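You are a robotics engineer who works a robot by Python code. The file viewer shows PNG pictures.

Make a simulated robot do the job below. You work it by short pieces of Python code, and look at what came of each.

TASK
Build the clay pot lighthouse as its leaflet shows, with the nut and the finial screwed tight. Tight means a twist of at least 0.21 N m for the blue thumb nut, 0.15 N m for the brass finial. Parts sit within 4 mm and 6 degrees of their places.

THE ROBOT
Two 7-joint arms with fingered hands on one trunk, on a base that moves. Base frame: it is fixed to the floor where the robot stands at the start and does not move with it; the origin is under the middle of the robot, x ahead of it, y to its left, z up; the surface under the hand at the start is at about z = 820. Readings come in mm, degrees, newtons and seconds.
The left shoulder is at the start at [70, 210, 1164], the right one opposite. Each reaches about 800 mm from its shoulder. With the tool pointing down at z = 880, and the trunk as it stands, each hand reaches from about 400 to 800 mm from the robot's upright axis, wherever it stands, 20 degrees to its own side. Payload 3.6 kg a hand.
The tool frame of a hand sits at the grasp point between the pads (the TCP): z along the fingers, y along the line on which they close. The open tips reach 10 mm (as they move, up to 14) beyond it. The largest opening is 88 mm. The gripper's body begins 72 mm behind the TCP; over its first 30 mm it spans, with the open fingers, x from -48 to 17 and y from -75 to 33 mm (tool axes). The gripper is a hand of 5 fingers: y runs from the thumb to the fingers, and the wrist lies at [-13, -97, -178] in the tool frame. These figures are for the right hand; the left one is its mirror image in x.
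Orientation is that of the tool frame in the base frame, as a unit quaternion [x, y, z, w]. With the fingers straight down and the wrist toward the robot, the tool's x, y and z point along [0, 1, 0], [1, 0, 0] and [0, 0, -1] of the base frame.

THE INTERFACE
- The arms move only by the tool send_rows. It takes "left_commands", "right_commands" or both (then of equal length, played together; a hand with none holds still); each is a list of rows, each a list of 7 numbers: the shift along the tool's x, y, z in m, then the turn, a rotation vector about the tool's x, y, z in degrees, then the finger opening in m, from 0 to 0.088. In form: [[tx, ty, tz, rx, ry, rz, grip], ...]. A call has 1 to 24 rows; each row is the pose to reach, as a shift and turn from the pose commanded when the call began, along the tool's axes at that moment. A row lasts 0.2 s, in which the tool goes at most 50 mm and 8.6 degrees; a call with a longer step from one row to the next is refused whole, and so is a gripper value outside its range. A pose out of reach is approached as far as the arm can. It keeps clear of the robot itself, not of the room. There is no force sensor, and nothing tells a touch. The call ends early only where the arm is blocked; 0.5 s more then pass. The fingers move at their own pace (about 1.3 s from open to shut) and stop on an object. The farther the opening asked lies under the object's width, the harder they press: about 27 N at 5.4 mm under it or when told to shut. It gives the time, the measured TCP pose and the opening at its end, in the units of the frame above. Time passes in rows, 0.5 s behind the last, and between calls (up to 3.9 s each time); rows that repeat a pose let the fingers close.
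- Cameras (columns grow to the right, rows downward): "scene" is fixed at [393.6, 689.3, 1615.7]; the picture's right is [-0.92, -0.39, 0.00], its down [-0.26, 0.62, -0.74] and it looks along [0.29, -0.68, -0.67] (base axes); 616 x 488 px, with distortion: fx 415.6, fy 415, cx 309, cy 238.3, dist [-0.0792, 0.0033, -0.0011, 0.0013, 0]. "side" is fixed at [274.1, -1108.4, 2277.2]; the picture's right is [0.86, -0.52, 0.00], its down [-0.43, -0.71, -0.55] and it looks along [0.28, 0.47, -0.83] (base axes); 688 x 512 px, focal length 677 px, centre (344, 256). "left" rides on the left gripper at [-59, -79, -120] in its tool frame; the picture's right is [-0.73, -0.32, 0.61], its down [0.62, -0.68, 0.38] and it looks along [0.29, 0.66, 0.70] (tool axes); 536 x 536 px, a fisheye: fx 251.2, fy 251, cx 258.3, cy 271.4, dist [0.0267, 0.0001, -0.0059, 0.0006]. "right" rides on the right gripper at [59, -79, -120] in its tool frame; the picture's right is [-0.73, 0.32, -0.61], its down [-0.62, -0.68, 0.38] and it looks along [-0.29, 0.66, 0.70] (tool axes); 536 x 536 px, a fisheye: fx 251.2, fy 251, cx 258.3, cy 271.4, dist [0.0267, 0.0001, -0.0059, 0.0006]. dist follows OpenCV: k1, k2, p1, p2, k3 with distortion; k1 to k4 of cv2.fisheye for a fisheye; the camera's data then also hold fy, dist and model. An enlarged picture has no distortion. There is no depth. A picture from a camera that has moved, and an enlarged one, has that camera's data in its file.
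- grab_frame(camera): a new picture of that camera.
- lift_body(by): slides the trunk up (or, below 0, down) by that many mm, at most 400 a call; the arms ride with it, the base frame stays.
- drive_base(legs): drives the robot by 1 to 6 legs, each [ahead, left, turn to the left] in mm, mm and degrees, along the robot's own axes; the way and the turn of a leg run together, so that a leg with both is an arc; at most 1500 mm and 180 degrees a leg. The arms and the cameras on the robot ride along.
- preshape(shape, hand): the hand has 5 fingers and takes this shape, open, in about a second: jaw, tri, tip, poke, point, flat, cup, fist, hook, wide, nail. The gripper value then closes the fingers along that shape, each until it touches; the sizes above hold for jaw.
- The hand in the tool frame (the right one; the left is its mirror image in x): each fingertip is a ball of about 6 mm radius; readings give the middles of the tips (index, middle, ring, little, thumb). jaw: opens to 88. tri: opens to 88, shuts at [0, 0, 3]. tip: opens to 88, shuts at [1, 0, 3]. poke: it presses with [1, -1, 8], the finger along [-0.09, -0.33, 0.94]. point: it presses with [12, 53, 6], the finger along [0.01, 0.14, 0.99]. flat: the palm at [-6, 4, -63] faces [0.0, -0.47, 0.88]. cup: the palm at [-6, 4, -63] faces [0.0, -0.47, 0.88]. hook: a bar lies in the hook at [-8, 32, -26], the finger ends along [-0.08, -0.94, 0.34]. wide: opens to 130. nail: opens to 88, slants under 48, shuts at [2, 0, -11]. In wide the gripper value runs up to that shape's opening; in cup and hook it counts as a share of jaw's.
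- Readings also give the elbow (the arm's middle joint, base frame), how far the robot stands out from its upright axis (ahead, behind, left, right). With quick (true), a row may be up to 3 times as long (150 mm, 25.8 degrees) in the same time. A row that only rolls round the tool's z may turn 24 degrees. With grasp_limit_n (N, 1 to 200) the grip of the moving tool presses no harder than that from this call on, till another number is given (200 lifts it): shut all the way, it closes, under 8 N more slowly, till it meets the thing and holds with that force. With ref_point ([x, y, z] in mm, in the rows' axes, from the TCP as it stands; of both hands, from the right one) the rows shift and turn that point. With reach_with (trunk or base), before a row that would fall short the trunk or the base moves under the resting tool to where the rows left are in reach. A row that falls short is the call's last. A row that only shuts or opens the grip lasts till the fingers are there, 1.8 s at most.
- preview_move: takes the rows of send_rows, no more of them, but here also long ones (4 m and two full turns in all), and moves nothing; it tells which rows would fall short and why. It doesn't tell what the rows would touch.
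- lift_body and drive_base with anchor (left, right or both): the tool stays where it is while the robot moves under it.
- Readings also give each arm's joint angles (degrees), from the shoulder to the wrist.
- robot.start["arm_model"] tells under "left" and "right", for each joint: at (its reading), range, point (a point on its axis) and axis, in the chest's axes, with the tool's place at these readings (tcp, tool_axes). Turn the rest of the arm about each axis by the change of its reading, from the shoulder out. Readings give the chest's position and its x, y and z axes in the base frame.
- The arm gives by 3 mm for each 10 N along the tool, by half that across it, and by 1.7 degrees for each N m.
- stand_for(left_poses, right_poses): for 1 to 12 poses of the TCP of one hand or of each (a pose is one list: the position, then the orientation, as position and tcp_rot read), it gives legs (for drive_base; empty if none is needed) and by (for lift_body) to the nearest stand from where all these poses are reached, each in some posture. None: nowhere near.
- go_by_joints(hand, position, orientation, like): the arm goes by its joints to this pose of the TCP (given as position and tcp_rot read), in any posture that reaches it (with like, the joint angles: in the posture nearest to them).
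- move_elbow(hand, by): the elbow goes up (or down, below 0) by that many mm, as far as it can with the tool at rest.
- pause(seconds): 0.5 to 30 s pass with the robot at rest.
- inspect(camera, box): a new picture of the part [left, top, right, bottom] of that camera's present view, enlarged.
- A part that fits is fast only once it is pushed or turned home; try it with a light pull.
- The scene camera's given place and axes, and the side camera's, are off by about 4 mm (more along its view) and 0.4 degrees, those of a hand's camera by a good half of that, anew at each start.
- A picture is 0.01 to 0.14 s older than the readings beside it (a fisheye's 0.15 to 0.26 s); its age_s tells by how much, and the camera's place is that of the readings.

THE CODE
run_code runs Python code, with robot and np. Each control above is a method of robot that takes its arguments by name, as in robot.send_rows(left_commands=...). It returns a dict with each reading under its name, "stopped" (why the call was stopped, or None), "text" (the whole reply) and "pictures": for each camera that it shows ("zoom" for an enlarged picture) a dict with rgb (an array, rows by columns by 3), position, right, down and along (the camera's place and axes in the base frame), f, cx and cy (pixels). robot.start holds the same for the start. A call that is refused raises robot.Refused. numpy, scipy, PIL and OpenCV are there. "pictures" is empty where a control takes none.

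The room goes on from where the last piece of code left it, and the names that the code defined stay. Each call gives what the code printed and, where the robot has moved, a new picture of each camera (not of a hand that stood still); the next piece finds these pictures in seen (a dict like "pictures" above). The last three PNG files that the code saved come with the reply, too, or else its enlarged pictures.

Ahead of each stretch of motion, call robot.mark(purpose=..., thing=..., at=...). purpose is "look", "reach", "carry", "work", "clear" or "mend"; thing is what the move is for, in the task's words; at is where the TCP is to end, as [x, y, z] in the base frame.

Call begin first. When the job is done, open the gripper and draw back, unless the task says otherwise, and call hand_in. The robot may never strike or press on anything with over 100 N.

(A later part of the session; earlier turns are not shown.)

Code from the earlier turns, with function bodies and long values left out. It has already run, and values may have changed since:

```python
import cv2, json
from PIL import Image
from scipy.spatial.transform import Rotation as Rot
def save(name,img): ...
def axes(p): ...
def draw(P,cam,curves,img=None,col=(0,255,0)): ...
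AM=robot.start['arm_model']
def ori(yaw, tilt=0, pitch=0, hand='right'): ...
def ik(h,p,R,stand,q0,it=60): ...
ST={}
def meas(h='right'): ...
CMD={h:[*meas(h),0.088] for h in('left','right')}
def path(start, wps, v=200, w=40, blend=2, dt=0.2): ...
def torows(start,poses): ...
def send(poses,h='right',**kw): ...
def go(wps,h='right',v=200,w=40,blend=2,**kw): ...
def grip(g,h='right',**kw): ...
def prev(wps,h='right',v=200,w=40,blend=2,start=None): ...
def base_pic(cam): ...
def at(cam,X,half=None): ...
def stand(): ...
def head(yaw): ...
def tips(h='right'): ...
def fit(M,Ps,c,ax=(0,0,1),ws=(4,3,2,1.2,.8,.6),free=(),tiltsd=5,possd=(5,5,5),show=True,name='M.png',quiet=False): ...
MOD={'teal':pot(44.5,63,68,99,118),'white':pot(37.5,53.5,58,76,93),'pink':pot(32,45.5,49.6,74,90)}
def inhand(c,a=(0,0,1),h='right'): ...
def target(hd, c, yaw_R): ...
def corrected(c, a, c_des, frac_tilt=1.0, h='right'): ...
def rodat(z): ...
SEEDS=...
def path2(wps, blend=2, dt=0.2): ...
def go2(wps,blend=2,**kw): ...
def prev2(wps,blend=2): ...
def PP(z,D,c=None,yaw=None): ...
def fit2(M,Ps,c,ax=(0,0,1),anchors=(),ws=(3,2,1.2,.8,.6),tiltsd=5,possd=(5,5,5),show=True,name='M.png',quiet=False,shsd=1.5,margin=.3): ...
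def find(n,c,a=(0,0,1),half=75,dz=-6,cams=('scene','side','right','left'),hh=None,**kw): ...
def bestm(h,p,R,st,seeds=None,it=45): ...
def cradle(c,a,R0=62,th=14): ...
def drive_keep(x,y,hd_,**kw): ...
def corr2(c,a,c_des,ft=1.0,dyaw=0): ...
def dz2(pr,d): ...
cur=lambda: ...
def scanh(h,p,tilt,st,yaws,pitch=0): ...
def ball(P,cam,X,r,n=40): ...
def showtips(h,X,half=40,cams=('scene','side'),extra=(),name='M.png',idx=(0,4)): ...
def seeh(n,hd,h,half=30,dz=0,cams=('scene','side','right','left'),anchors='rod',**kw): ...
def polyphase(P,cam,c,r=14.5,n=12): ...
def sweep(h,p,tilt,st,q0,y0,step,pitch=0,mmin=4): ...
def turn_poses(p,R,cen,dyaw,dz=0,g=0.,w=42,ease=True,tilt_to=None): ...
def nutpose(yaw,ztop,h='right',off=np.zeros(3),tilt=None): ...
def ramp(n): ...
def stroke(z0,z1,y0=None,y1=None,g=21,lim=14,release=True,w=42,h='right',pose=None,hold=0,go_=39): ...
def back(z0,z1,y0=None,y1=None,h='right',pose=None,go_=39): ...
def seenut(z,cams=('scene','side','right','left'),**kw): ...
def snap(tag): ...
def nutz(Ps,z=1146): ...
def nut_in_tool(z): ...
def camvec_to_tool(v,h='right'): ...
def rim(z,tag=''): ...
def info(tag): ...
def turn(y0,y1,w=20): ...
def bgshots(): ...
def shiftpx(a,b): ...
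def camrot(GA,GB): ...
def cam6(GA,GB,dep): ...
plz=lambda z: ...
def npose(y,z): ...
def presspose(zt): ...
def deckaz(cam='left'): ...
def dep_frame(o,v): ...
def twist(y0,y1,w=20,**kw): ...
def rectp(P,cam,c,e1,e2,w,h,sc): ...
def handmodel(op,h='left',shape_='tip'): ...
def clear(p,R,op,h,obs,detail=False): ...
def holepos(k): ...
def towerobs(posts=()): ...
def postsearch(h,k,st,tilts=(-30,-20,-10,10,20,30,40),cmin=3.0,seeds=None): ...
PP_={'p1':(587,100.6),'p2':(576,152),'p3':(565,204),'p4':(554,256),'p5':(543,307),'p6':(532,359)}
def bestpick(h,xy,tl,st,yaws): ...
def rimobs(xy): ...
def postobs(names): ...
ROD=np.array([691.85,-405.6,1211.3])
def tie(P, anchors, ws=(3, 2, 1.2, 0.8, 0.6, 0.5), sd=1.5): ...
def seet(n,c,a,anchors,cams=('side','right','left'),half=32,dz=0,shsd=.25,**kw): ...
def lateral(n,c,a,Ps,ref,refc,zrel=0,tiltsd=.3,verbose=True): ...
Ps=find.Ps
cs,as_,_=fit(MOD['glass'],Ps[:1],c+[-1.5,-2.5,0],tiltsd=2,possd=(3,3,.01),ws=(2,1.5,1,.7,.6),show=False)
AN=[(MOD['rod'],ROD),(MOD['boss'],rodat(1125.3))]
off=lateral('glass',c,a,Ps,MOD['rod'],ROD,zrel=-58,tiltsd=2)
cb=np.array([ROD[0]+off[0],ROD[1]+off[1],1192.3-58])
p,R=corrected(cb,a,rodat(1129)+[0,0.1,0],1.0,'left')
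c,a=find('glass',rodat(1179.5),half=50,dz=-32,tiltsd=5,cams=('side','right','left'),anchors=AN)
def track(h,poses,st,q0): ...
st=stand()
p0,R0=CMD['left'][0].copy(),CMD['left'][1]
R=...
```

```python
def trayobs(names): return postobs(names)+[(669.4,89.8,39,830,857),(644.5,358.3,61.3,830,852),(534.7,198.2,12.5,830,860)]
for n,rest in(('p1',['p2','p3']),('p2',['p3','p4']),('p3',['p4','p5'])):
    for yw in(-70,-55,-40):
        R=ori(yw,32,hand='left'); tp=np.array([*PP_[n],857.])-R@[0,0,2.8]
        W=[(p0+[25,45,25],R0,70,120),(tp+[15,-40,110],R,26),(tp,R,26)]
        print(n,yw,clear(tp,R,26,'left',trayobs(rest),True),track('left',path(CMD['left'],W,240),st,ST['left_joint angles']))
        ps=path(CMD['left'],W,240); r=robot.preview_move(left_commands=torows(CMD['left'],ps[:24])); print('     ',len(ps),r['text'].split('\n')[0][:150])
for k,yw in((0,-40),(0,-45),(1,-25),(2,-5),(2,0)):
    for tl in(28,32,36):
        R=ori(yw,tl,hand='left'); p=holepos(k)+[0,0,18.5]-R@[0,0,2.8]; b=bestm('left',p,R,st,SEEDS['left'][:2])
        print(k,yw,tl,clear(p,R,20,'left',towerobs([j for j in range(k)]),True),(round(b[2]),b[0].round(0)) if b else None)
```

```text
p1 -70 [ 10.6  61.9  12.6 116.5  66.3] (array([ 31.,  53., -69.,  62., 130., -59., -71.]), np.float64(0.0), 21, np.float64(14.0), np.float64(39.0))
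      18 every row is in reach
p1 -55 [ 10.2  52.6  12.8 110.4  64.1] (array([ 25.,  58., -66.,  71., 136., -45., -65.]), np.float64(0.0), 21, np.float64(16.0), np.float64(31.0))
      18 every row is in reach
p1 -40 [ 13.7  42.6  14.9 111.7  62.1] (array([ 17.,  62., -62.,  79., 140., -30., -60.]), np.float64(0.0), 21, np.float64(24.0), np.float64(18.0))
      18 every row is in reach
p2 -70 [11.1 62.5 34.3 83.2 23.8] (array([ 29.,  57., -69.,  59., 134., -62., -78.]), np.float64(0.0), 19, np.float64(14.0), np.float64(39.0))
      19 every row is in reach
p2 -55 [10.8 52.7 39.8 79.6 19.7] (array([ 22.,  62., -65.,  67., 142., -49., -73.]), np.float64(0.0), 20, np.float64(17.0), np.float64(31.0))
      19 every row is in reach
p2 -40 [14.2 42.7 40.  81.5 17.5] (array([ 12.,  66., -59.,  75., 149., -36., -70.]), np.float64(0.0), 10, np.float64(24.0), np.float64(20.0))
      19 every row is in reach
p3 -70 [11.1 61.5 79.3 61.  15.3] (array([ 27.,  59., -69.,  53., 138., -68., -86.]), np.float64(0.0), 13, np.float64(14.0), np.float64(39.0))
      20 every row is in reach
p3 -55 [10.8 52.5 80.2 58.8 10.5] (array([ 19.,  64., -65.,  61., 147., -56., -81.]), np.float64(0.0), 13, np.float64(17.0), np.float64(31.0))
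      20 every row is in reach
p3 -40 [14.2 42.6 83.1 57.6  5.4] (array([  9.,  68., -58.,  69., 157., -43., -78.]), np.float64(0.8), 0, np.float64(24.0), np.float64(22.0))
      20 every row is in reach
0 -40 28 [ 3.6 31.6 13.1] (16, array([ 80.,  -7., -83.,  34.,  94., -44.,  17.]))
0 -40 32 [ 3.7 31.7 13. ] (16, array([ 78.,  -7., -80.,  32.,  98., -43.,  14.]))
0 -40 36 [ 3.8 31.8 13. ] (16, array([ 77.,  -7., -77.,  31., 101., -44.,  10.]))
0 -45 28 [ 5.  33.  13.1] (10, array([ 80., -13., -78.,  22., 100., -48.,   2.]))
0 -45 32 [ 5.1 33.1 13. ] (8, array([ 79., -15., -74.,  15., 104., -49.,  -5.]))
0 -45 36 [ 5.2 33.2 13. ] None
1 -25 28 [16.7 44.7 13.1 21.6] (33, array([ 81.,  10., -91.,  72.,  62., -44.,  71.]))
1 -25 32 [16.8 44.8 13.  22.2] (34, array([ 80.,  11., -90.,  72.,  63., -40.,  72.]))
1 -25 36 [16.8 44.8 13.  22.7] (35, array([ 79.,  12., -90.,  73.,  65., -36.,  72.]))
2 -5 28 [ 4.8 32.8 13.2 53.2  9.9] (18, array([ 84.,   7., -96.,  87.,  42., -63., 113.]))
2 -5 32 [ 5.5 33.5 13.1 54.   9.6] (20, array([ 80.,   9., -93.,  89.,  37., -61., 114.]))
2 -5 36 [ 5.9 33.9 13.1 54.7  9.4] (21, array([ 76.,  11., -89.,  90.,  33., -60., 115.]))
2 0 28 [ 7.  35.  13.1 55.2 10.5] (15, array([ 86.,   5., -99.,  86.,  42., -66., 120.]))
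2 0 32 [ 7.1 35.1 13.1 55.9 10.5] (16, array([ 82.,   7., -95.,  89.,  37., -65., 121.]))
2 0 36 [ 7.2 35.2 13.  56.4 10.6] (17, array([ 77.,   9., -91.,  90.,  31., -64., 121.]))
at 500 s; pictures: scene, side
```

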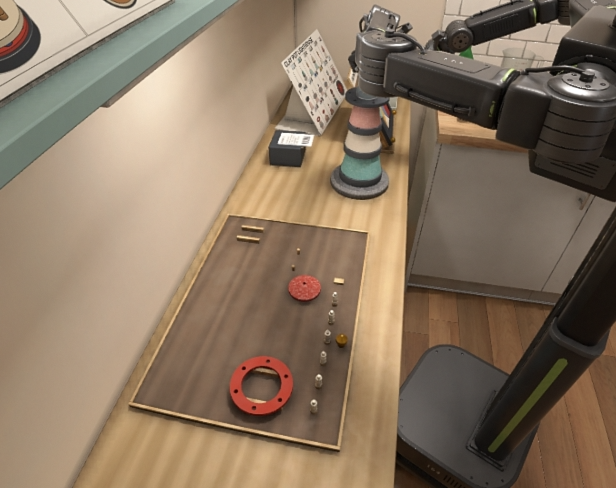

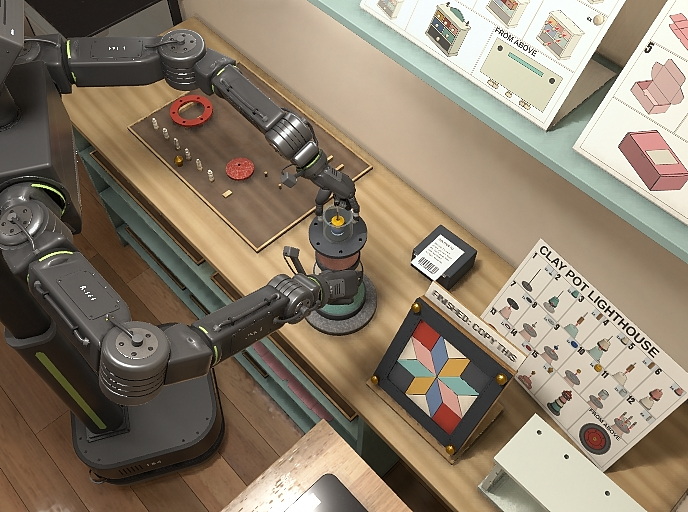

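```python
robot.mark(purpose='clear',thing='glass cylinder',at=[715,-365,1205])
grip(76,'left',grasp_limit_n=200)
TP=28; RP=ori(-55,TP,hand='left'); TO=np.array([0,-0.7,2.8])
tp=np.array([*PP_['p1'],857.])-RP@TO
robot.mark(purpose='reach',thing='white post',at=[float(x) for x in tp])
W=[(p0+head(-35)*8+[0,0,22],R0,76,70),(p0+head(-35)*45+[0,10,30],R0,70,160),(tp+[25,-50,120],RP,28),(tp+head(-55)*14+[0,0,32],RP,26,160)]
go(W,'left',v=240)
c,a=find('glass',rodat(1179.5),half=50,dz=-32,tiltsd=5,cams=('scene','side','right'),anchors=AN,show=False)
MOD['post']=dict(prof=np.array([[0,0.],[2.3,0],[3.4,-1.1],[3.4,-7.5],[5.9,-7.5],[5.9,-13.2],[5.9,-33.5],[3.4,-33.5],[3.4,-40],[2.3,-41.1],[0,-41.1]]),edges=[1,2,3,4,5],sides=[2,4,5])
Ps=[at(cam,np.array([*PP_['p1'],853]),26) for cam in('scene','side','left')]
cp,ap,pr=fit(MOD['post'],Ps,[*PP_['p1'],872],free=[((1,9),0),((2,3,7,8),0),((4,5,6),0),((3,4),1),(5,1),(2,1)],tiltsd=.3,ws=(2,1.5,1,.7,.6))
```

```text
left t 501.5 pos [ 690.  -408.2 1167.7] err [ 1.1 -2.3 -2.5] rot err [ 0.41 -0.03 -0.21] open 76.6 q [87.4, -3.3, -91.7, 60.3, 69.7, -51.6, 55.8] chest z 1366.6 stopped None
left t 506.6 pos [600.8 108.9 891.3] err [ 0.9  0.1 -0.2] rot err [ 0.39 -0.1   0.05] open 23.9 q [35.8, 65.7, -80.2, 80.4, 139.9, -37.0, -63.9] chest z 1368.8 stopped None
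fit [ 691.82 -405.63 1179.4 ] tilt [-0.01  0.01] camshift [1.2 0.9 0.4 0.  0.  0. ] inl [('sc', 181, 232), ('si', 210, 253), ('ri', 212, 233), ('ri*', 78, 106), ('ri*', 105, 123)]
fit [586.81  99.85 872.22] axis tilt [0.17 3.23] inl [('scene', 11, 22), ('side', 138, 157), ('left', 64, 156)]
[[0.0, 0.0], [3.43, 0.0], [3.46, -0.01], [3.46, -6.46], [6.0, -6.46], [6.0, -11.88], [6.0, -33.5], [3.46, -33.5], [3.46, -40.0], [3.43, -41.1], [0.0, -41.1]]
at 507 s; pictures: scene, left, side, M.png
```

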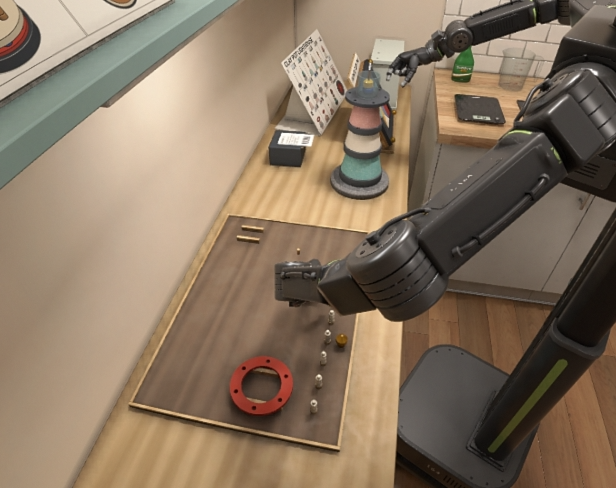

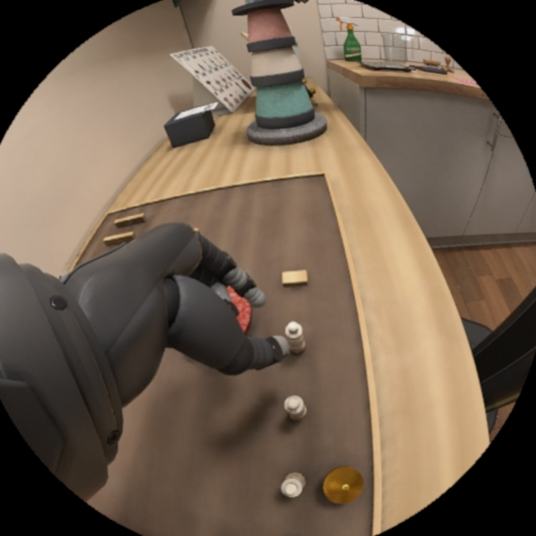

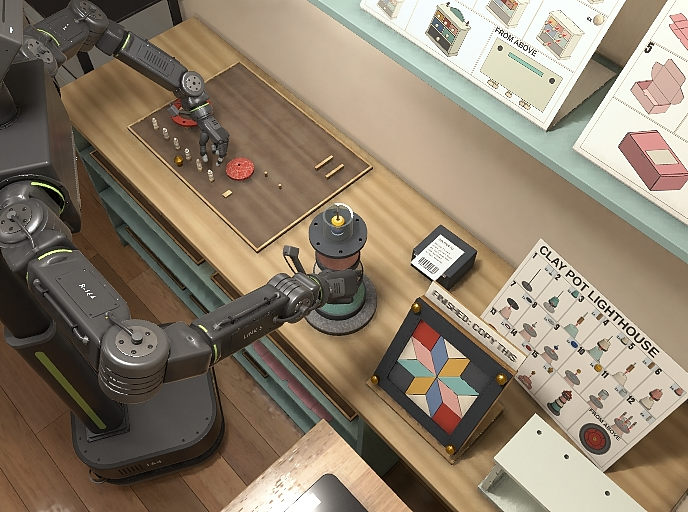

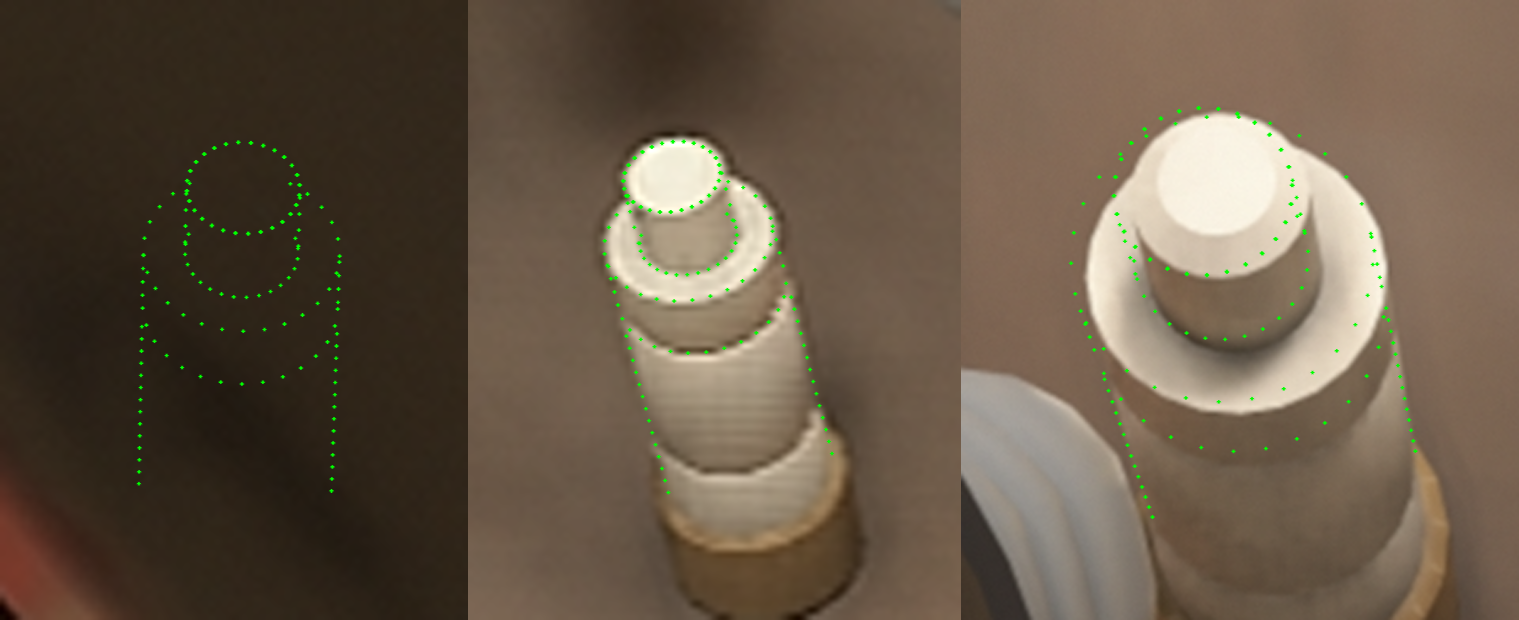

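```python
MOD['post']=dict(prof=np.array([[0,0.],[2.3,0],[3.4,-1.1],[3.4,-7.7],[5.9,-7.7],[5.9,-13.3],[5.9,-26.6],[5.9,-33.5],[3.4,-33.5],[3.4,-40],[2.3,-41.1],[0,-41.1]]),edges=[1,2,3,4,5,6],sides=[2,4,5,6])
cp,ap,pr=fit(MOD['post'],Ps[2:],[586.6,100,872.3],free=[((1,10),0),((2,3,8,9),0),((3,4),1),(5,1),(6,1),(2,1)],tiltsd=.003,possd=(3,3,3),ws=(1.5,1,.7,.5,.4),name='M1.png'); MOD['post']['prof']=pr
cp,ap,_=fit2(MOD['post'],Ps[1:],[586.8,100,872.5],tiltsd=.02,ws=(1.5,1,.7,.5),name='M2.png')
```

```text
fit [586.08 100.15 872.71] axis tilt [-0. -0.] inl [('left', 154, 164)]
[[0.0, 0.0], [3.46, 0.0], [3.46, -0.0], [3.46, -6.73], [5.9, -6.73], [5.9, -11.79], [5.9, -25.14], [5.9, -33.5], [3.46, -33.5], [3.46, -40.0], [3.46, -41.1], [0.0, -41.1]]
fit [586.94  99.47 872.62] tilt [-0.  0.] camshift [ 0.  -0.  -0.   0.9 -0.7 -0.1] inl [('si', 124, 157), ('le', 139, 160)]
at 507 s; pictures: M1.png, M2.png
```

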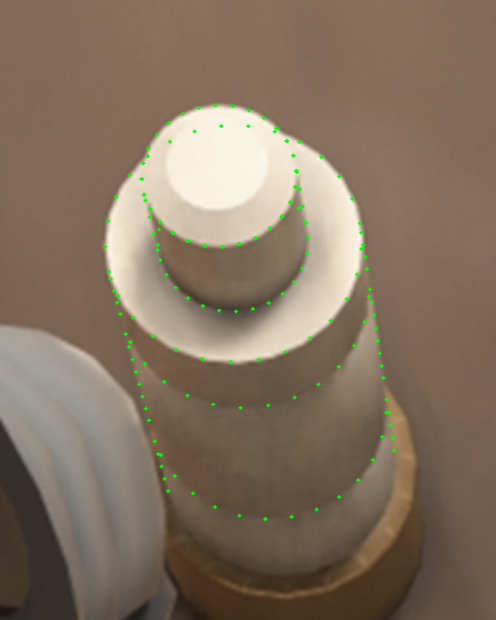

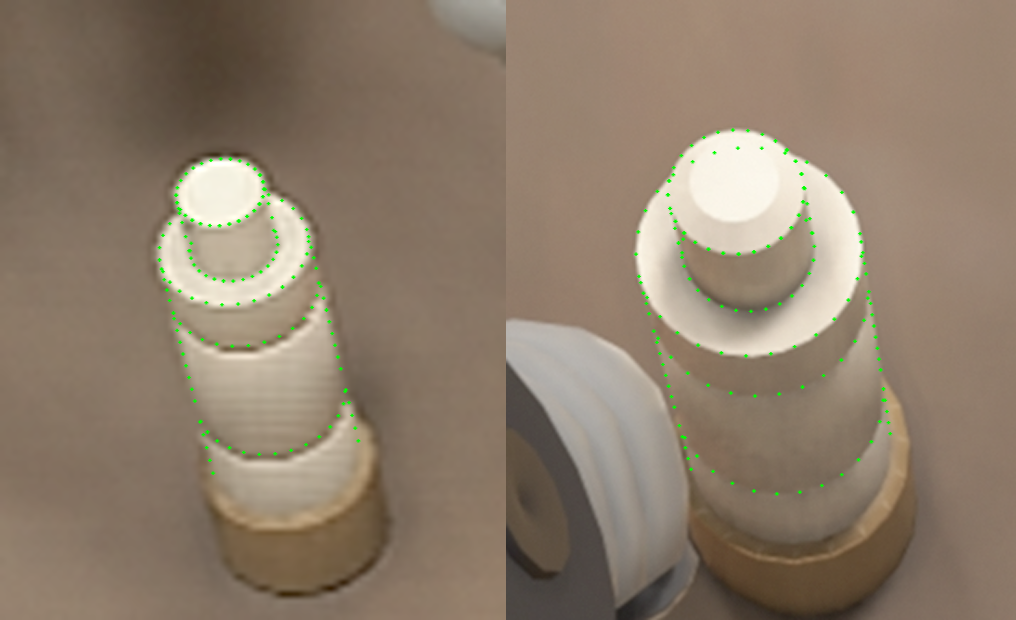

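```python
MOD['post']=dict(prof=np.array([[0,1.2],[2.2,1.2],[3.45,0],[3.45,-6.7],[5.9,-6.7],[5.9,-11.8],[5.9,-25.1],[5.9,-34.6],[3.45,-34.6],[3.45,-41.4],[2.2,-42.6],[0,-42.6]]),edges=[2,3,4,5,6,7,9],sides=[2,4,5,6,8])
ZG=858.6
pN=np.array([586.9,99.7,ZG])-RP@TO-[0.6,0,0.3]
go([(pN+head(-55)*4+[0,0,12],RP,25,60),(pN,RP,25,35)],'left')
print(tips('left')[[0,4]].mean(0)-[586.9,99.7,ZG])
showtips('left',np.array([586.9,99.7,ZG]),28,('side','left'),name='S.png')
```

```text
left t 508.0 pos [588.4  98.8 862. ] err [ 0.6 -1.1  1.2] rot err [ 0.28 -0.13  0.08] open 23.9 q [32.0, 61.9, -79.0, 77.2, 140.6, -35.1, -67.1] chest z 1368.8 stopped None
[-0.04205231 -1.72866027  0.41664672]
at 508 s; pictures: scene, left, side, S.png
```

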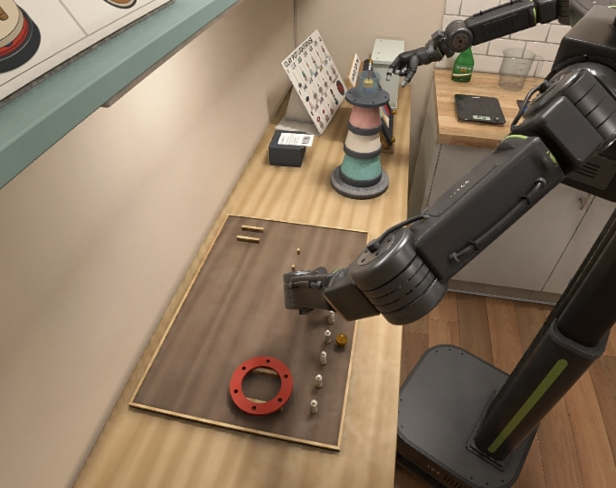

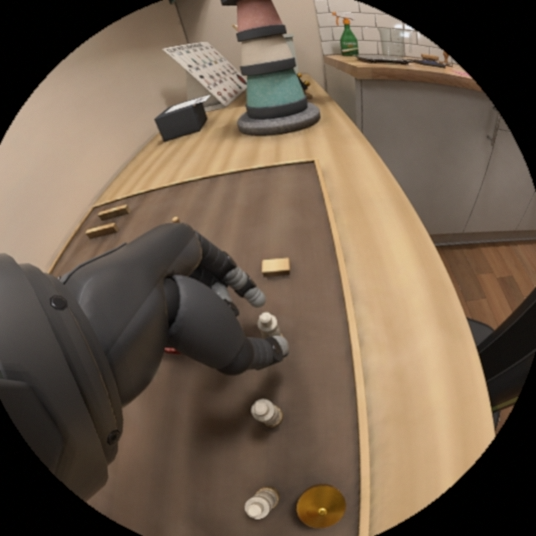

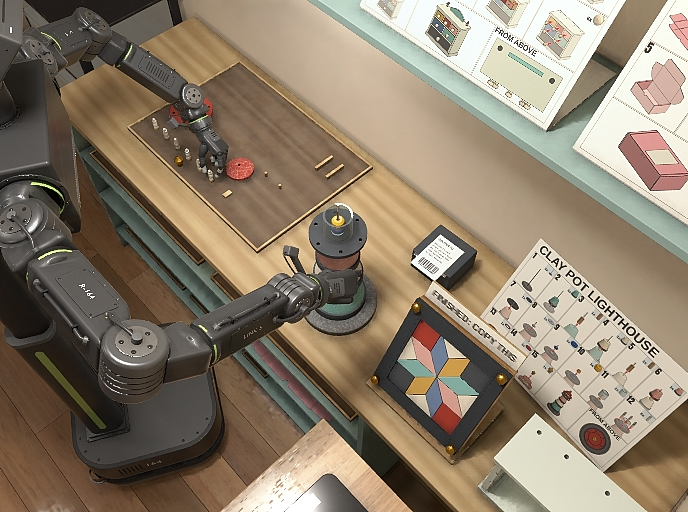

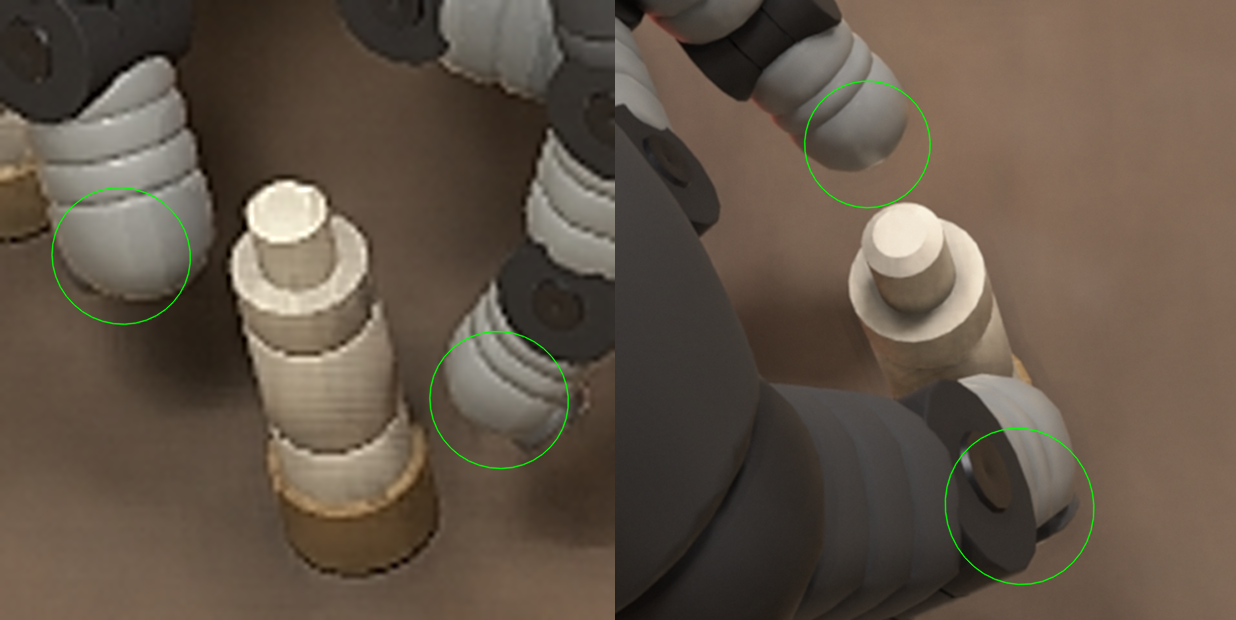

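```python
def CAMT(h):
    s=1 if h=='right' else -1
    A_=np.array([[-0.73,0.32,-0.61],[-0.62,-0.68,0.38],[-0.29,0.66,0.70]]) if h=='right' else np.array([[-0.73,-0.32,0.61],[0.62,-0.68,0.38],[0.29,0.66,0.70]])
    U,_,Vt=np.linalg.svd(A_); return np.array([59.*s,-79,-120]),U@Vt
def toolpose(P,h):
    # the tool pose that this hand picture's nominal camera data imply
    F=base_pic(h) if False else P
    o,A_=CAMT(h); B=BASEAX[h]; R=B.T@A_; return np.array(P['position'])-R@o,R
P=at('left',[586.9,99.7,858],24); Fb=robot.grab_frame(camera='left')['pictures']['left']
BASEAX={'left':axes(Fb)}
pt,Rt=toolpose(Fb,'left'); print(pt,meas('left')[0],P['position'],Fb['position'],Rot.from_matrix(Rt@meas('left')[1].T).as_rotvec(degrees=True))
c1,a1,_=fit(MOD['post'],[P],[586.9,99.7,872.6],tiltsd=.01,possd=(3,3,3),ws=(1.5,1,.7,.5),show=False)
o,A_=CAMT('left'); Rm=meas('left')[1]; pc=np.array(P['position'])-Rm@o
g=c1-[0,0,14]; print('groove in tool',(Rm.T@(g-pc)).round(2),ST['left_fingertips'][0],ST['left_fingertips'][4])
T=pc+np.array(ST['left_fingertips'])@Rm.T
save('S.png',cv2.resize(draw(P,'left',[ball(P,'left',T[0],5.7),ball(P,'left',T[4],6.8),np.array([T[0],T[4]]),g[None]]),None,fx=1.5,fy=1.5))
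```

```text
[588.63977432  98.39234116 863.88231426] [588.4  98.8 862. ] [546.6 164.9 997.8] [546.6 164.9 997.8] [ 0.02185337  0.00441974 -0.16274157]
fit [586.78  99.53 871.27] axis tilt [0. 0.] inl [('left', 132, 150)]
groove in tool [ 2.15 -2.03  6.39] [-0.2, 19.0, 3.8] [-0.1, -19.4, 3.1]
at 508 s; pictures: S.png
```

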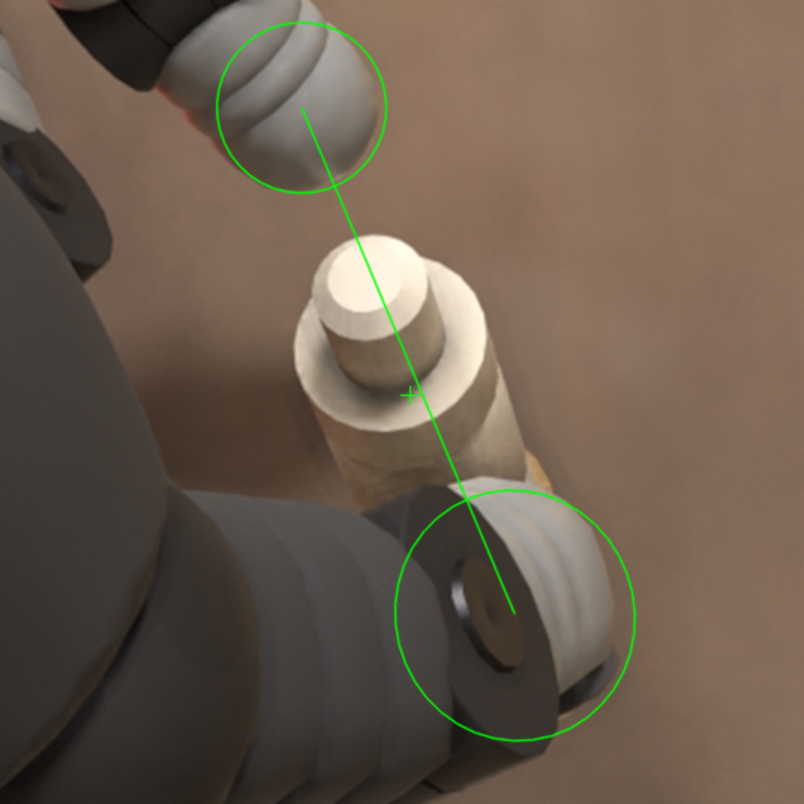

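```python
pN=CMD['left'][0]-RP[:,1]*1.5+[0,0,-2.2]
send([(pN,RP,.022),(pN,RP,.022),(pN,RP,0.),(pN,RP,0.)],'left',grasp_limit_n=8)
robot.mark(purpose='carry',thing='white post',at=[float(x) for x in pN+[0,0,25]])
send([(pN+[0,0,z_],RP,0.) for z_ in (2,6,12,20,25)],'left')
print(ST['left_fingertips'])
c,a=find('post',[586.9,99.6,897.6],half=28,dz=-18,cams=('side','left'),tiltsd=10,ws=(2.5,2,1.2,.8,.6)); hp=inhand(c,a,'left'); print(hp)
```

```text
left t 510.2 pos [588.6  99.9 860. ] err [ 1.7 -1.2  1.4] rot err [ 0.39 -0.1   0.05] open 8.5 q [31.5, 61.7, -78.7, 76.6, 140.9, -35.2, -67.7] chest z 1368.8 stopped None
left t 511.6 pos [588.6 100.6 885.3] err [ 1.7 -0.5  1.7] rot err [ 0.42 -0.2   0.06] open 8.4 q [35.6, 65.7, -82.3, 82.5, 140.6, -33.8, -64.5] chest z 1368.7 stopped None
[[-1.5, 8.1, 3.2], [7.2, -2.1, -48.9], [21.1, -4.5, -54.4], [30.7, -6.2, -58.1], [0.9, -11.0, 2.0]]
fit [587.24  99.94 897.19] tilt [-0.28 -0.12] camshift [ 0.   0.   0.  -0.8  0.  -0. ] inl [('si', 104, 174), ('le', 117, 145)]
(array([-6.8304214 , -0.28747684, -9.84662673]), array([-0.46777974, -0.00515123, -0.88383006]))
at 512 s; pictures: scene, left, side, M.png
```

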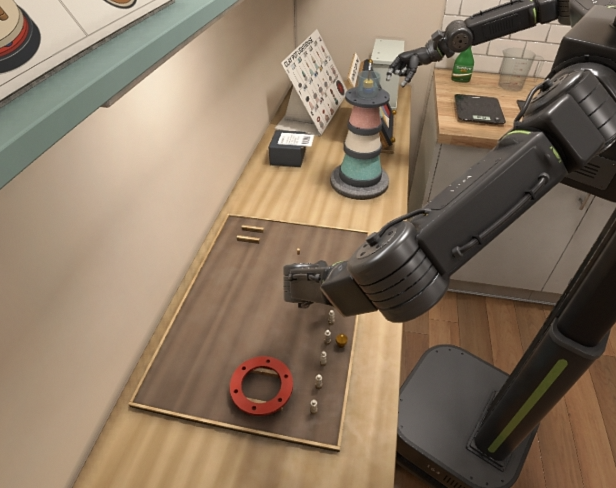

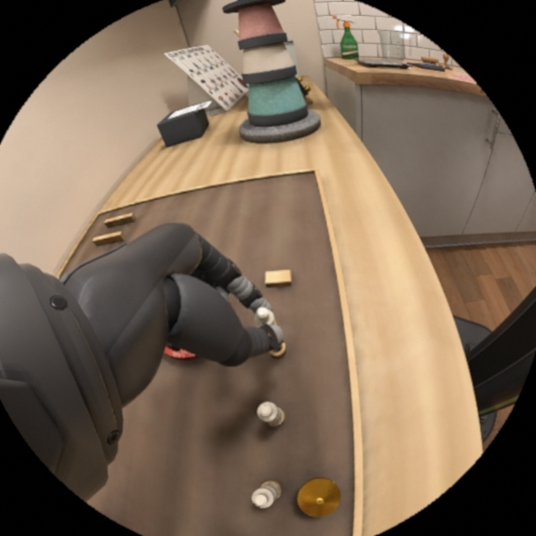

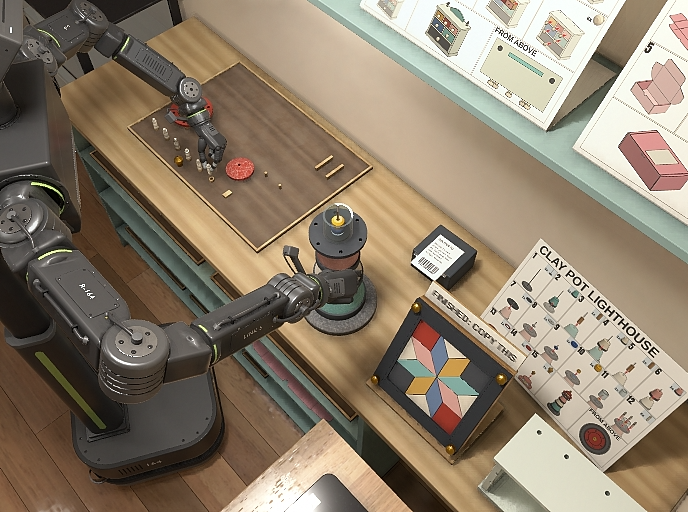

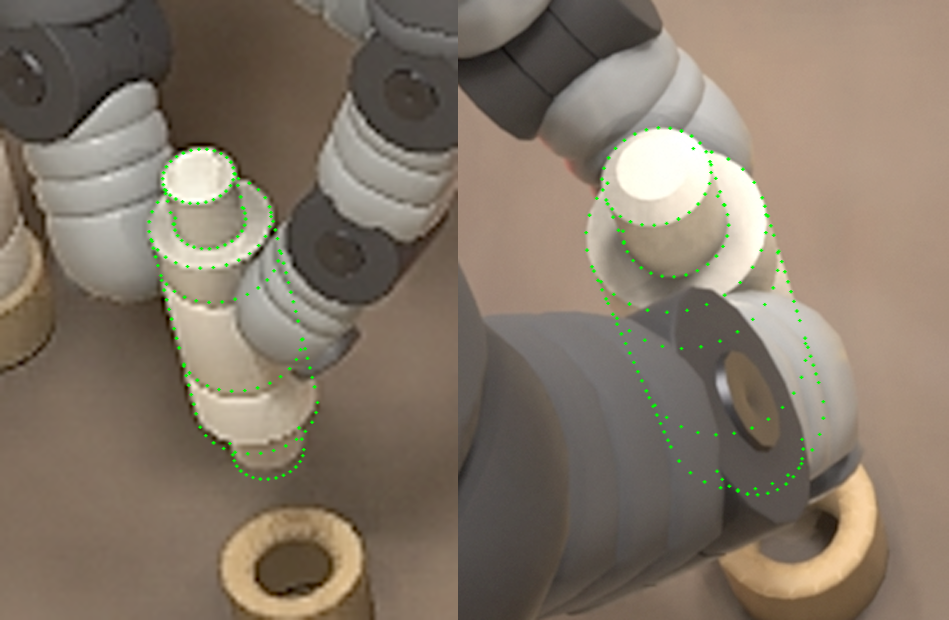

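```python
import inspect as _insp
import os,glob
print(os.getcwd()); print(sorted(glob.glob('*.png'),key=os.path.getmtime)[:40])
for c_n in ['scene','side','left','right']:
    r=robot.grab_frame(camera=c_n)
    Image.fromarray(r['pictures'][c_n]['rgb']).save(f'now_{c_n}.png')
print(r['text'])
import dis
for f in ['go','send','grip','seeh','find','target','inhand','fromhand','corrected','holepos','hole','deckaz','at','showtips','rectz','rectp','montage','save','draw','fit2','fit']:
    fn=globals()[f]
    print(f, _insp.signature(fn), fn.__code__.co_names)
```

```text
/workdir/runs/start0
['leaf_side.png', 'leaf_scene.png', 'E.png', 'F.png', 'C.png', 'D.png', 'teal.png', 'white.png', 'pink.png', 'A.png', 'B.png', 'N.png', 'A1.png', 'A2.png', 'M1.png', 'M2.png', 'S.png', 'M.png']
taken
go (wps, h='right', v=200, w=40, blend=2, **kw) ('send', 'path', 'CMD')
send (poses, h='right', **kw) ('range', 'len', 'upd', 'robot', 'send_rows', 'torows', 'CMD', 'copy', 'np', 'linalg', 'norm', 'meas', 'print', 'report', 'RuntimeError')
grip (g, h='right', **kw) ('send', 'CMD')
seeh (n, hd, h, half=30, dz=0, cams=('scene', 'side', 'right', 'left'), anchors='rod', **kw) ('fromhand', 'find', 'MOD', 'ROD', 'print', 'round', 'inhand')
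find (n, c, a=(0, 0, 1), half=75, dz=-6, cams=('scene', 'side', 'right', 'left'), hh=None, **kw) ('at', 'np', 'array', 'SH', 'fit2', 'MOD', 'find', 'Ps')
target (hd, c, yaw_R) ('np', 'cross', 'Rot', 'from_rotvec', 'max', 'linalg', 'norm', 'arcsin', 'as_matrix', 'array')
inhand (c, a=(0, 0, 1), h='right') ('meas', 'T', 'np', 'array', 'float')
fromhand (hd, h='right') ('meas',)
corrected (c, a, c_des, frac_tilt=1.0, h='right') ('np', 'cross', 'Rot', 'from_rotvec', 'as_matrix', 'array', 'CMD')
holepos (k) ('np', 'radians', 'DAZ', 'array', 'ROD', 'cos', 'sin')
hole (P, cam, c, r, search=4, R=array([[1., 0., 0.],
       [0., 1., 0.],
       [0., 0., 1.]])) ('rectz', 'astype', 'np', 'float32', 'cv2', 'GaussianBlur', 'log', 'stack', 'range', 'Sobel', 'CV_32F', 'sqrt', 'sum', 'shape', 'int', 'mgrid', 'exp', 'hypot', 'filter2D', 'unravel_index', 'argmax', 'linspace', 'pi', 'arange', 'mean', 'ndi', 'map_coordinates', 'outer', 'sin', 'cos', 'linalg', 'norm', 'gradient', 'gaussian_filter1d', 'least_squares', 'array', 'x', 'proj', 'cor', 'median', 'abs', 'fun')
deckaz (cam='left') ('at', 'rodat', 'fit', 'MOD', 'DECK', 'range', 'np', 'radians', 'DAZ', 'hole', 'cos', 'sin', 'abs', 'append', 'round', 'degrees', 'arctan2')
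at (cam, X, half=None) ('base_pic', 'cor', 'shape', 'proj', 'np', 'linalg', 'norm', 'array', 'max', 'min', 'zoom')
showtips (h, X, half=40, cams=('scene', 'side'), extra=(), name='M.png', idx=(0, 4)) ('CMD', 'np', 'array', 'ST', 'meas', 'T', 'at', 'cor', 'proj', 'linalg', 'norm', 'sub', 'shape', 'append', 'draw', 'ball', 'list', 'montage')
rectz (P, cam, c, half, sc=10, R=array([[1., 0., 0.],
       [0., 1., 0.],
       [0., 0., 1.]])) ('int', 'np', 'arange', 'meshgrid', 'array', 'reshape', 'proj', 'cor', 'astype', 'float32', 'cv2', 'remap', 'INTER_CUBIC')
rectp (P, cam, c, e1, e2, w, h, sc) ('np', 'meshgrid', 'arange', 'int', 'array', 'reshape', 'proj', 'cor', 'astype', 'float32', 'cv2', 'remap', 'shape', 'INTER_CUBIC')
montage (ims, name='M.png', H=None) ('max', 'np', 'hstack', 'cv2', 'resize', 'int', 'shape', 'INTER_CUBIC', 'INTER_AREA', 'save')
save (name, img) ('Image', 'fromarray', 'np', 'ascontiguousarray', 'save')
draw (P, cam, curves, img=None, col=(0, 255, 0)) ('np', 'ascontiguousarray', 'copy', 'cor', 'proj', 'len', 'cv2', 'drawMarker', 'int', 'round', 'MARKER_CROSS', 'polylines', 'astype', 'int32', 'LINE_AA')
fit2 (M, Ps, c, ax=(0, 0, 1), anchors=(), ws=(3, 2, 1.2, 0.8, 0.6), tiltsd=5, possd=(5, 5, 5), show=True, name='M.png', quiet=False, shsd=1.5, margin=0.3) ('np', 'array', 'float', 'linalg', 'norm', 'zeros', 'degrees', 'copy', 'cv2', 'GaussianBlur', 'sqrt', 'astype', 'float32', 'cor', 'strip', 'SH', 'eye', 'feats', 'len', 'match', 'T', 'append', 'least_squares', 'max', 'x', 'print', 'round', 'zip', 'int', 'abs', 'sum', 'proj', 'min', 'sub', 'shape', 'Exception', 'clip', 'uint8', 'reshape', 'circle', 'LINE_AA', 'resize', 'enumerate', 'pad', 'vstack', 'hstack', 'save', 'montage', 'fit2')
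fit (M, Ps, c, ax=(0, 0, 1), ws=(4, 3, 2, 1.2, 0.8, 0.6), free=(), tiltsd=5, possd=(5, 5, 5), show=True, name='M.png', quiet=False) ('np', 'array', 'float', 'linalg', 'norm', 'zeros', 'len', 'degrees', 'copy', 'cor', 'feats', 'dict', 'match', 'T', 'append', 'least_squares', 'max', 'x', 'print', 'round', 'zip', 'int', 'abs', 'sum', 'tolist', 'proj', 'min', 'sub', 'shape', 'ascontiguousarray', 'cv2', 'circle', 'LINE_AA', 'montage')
at 512 s; pictures: now_side.png, now_left.png, now_right.png
```

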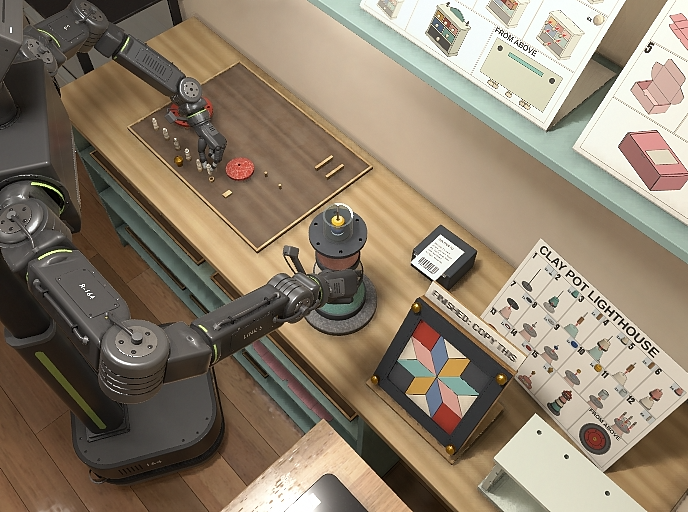

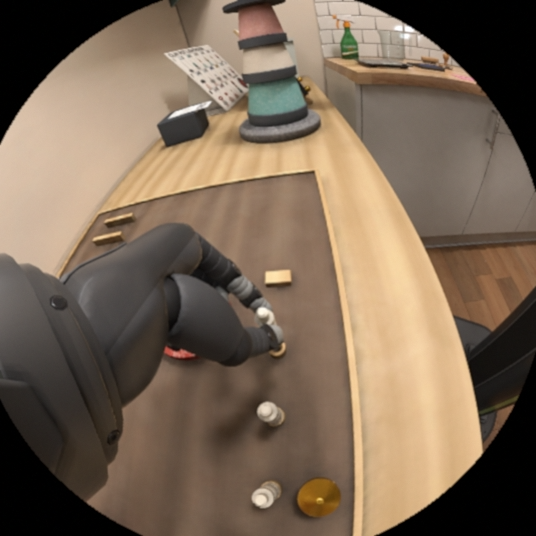

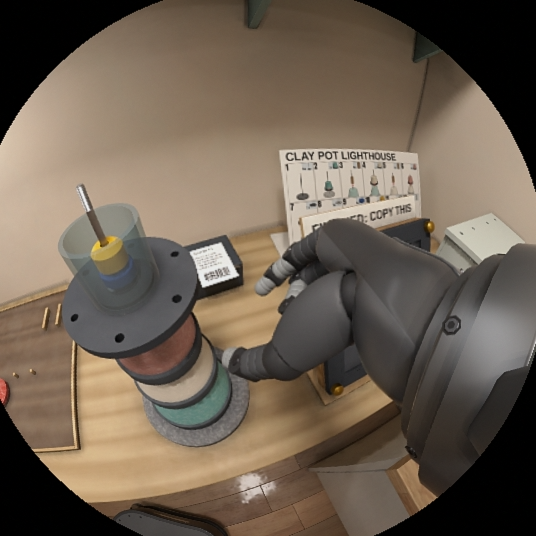

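View /workdir/runs/start0/leaf_side.png

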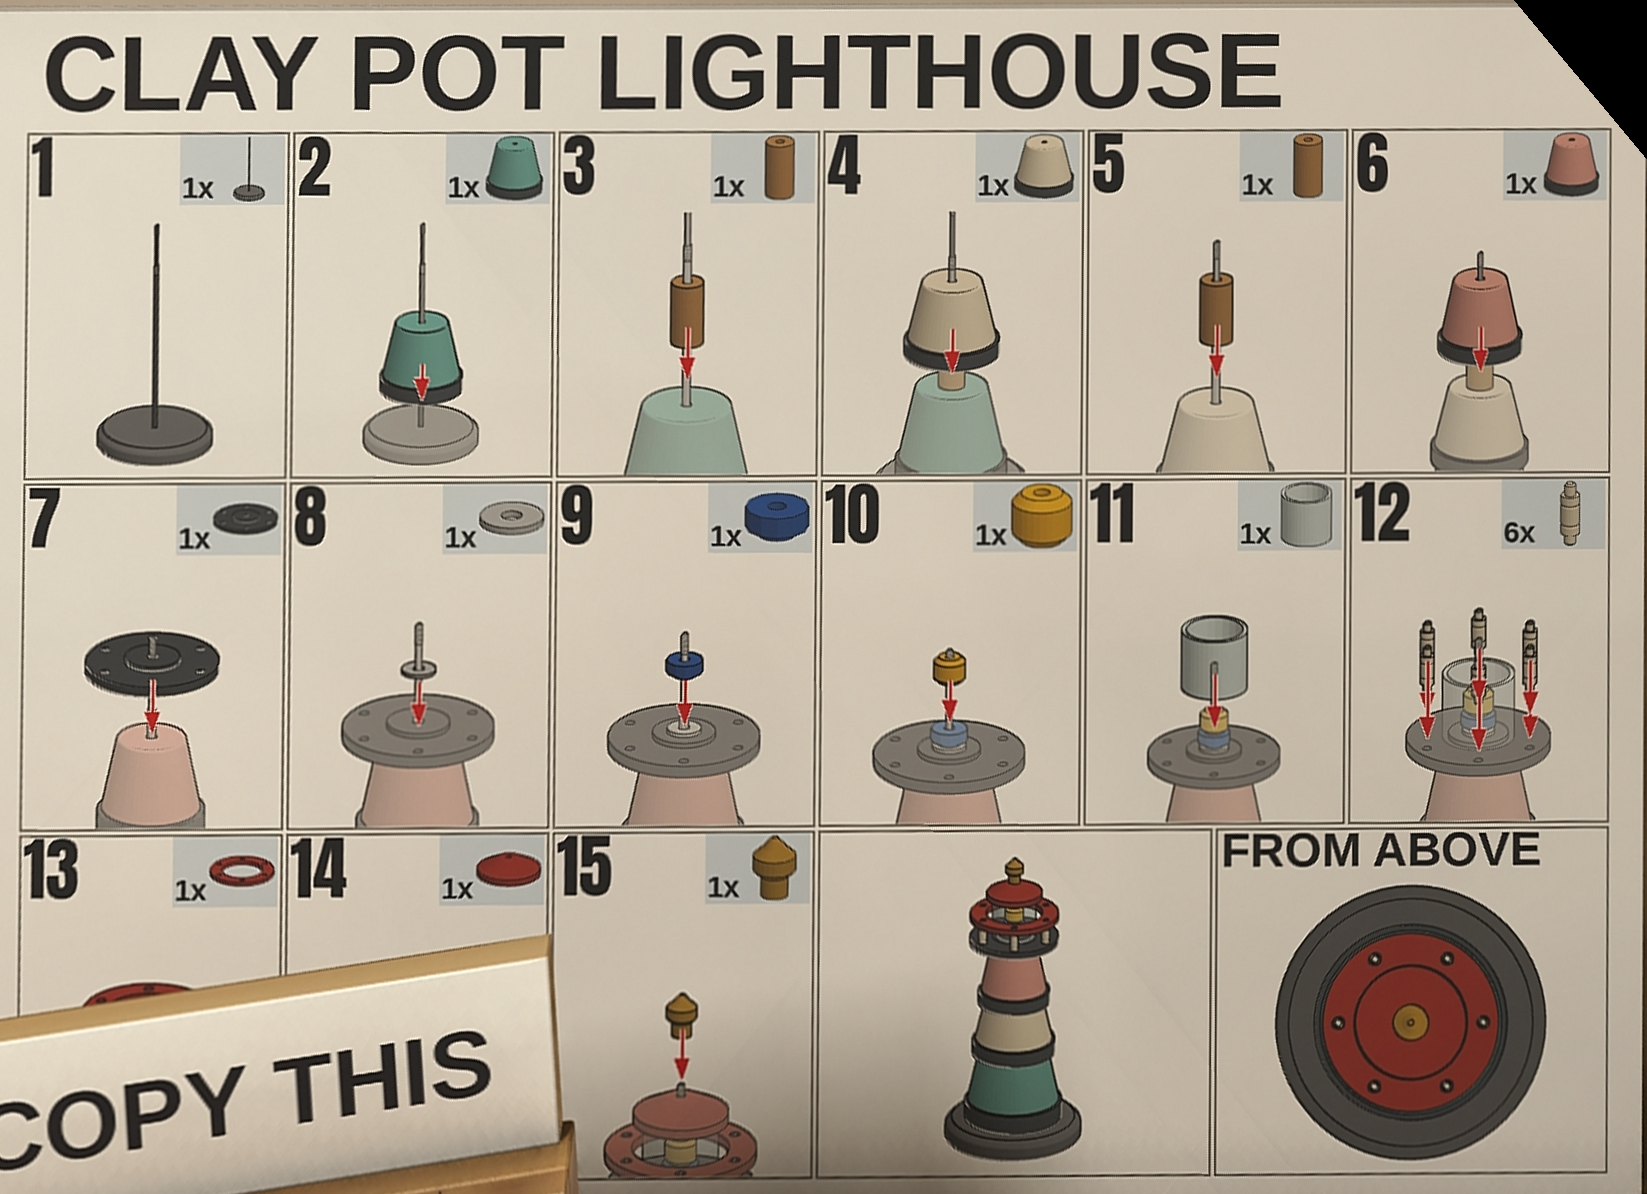

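View /workdir/runs/start0/now_scene.png

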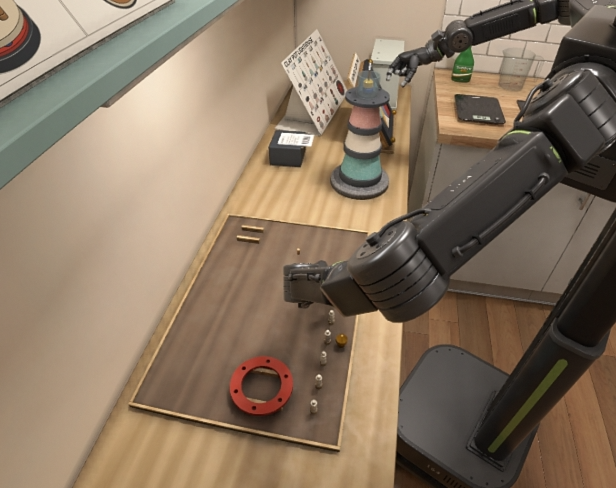

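```python
print(MOD['post'])
print(holepos(0), ST.keys())
R0h=ori(-42,28,hand='left')
cdes=holepos(0).copy(); cdes[2]=1121.3+41+7
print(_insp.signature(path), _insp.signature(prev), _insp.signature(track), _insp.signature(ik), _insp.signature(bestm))
pT,RT=target(hp,cdes,R0h); print(pT,RT, R0h)
obs=towerobs()
for dz in [60,40,20,10,0,-15]:
    print(dz, clear(pT+[0,0,dz],RT,9,'left',obs,True), clear(pT+[0,0,dz],RT,20,'left',obs,True))
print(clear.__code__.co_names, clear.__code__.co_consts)
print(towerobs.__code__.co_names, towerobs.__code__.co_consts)
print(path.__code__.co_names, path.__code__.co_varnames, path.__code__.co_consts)
```

```text
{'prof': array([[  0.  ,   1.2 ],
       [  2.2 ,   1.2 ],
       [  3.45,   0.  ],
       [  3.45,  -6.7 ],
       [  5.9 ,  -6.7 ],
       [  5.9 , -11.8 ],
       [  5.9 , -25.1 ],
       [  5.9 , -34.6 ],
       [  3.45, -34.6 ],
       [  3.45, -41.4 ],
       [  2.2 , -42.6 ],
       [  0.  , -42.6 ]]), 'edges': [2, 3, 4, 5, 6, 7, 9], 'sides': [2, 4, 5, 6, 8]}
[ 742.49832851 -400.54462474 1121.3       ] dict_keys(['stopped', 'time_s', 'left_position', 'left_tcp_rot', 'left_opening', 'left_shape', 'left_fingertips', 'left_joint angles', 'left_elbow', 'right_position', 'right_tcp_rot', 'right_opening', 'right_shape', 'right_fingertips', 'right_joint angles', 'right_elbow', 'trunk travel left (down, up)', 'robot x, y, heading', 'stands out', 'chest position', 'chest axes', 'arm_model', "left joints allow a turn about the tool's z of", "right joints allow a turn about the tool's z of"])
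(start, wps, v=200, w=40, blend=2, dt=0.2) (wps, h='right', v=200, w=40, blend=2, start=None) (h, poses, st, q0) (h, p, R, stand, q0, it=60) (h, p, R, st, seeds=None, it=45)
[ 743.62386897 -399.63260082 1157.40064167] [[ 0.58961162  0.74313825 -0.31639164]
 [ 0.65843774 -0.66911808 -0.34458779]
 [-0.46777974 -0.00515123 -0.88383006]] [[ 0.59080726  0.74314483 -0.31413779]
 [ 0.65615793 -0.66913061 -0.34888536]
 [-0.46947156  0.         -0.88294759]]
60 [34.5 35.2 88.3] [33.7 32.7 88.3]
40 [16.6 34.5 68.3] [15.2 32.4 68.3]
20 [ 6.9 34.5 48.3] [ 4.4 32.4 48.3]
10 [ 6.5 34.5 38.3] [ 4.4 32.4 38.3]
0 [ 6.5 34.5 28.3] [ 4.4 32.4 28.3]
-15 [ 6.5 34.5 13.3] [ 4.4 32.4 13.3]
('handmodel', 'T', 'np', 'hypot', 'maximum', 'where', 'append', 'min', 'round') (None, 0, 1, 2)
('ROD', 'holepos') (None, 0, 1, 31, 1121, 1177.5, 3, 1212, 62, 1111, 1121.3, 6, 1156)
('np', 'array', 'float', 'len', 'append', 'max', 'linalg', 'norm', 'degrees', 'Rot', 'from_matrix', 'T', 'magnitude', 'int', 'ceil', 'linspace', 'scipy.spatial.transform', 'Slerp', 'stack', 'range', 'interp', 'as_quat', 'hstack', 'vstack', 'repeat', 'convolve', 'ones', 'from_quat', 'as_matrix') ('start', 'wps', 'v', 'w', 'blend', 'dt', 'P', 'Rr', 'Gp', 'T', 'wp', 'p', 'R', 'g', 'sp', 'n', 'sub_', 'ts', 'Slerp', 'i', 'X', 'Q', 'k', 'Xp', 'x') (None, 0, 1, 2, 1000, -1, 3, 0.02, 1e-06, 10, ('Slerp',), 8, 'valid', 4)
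at 512 s; pictures: none, as the robot has not moved
```

```python
def pathclear(wps,h,obs,start=None,post=None):
    ps=path(start if start is not None else CMD[h],wps)
    m=np.array([clear(p,R,g*1000,h,obs,True) for p,R,g in ps])
    return len(ps),m.min(0)
wps=[(CMD['left'][0]+[0,0,40],RP,0),((660,-60,1130),ori(-50,28,hand='left'),0),(pT+[15,45,55],RT,0),(pT+[0,0,35],RT,0,150),(pT,RT,0,80)]
print(pathclear(wps,'left',towerobs()))
print(prev(wps,'left'))
```

```text
(22, array([ 7.9, 35.9, 28.3]))
22 rows; every row is in reach
left fingertips at the last pose, as now bent (base frame): [[748.0, -409.0, 1154.0], [762.0, -379.0, 1196.0], [769.0, -366.0, 1194.0], [776.0, -357.0, 1193.0], [735.0, -395.0, 1154.0]]
{'stopped': None, 'text': 'every row is in reach\nleft fingertips at the last pose, as now bent (base frame): [[748.0, -409.0, 1154.0], [762.0, -379.0, 1196.0], [769.0, -366.0, 1194.0], [776.0, -357.0, 1193.0], [735.0, -395.0, 1154.0]]', 'every row is in reach': '', 'left fingertips at the last pose, as now bent (base frame)': [[748.0, -409.0, 1154.0], [762.0, -379.0, 1196.0], [769.0, -366.0, 1194.0], [776.0, -357.0, 1193.0], [735.0, -395.0, 1154.0]], 'pictures': {}}
at 512 s; pictures: scene, side
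```

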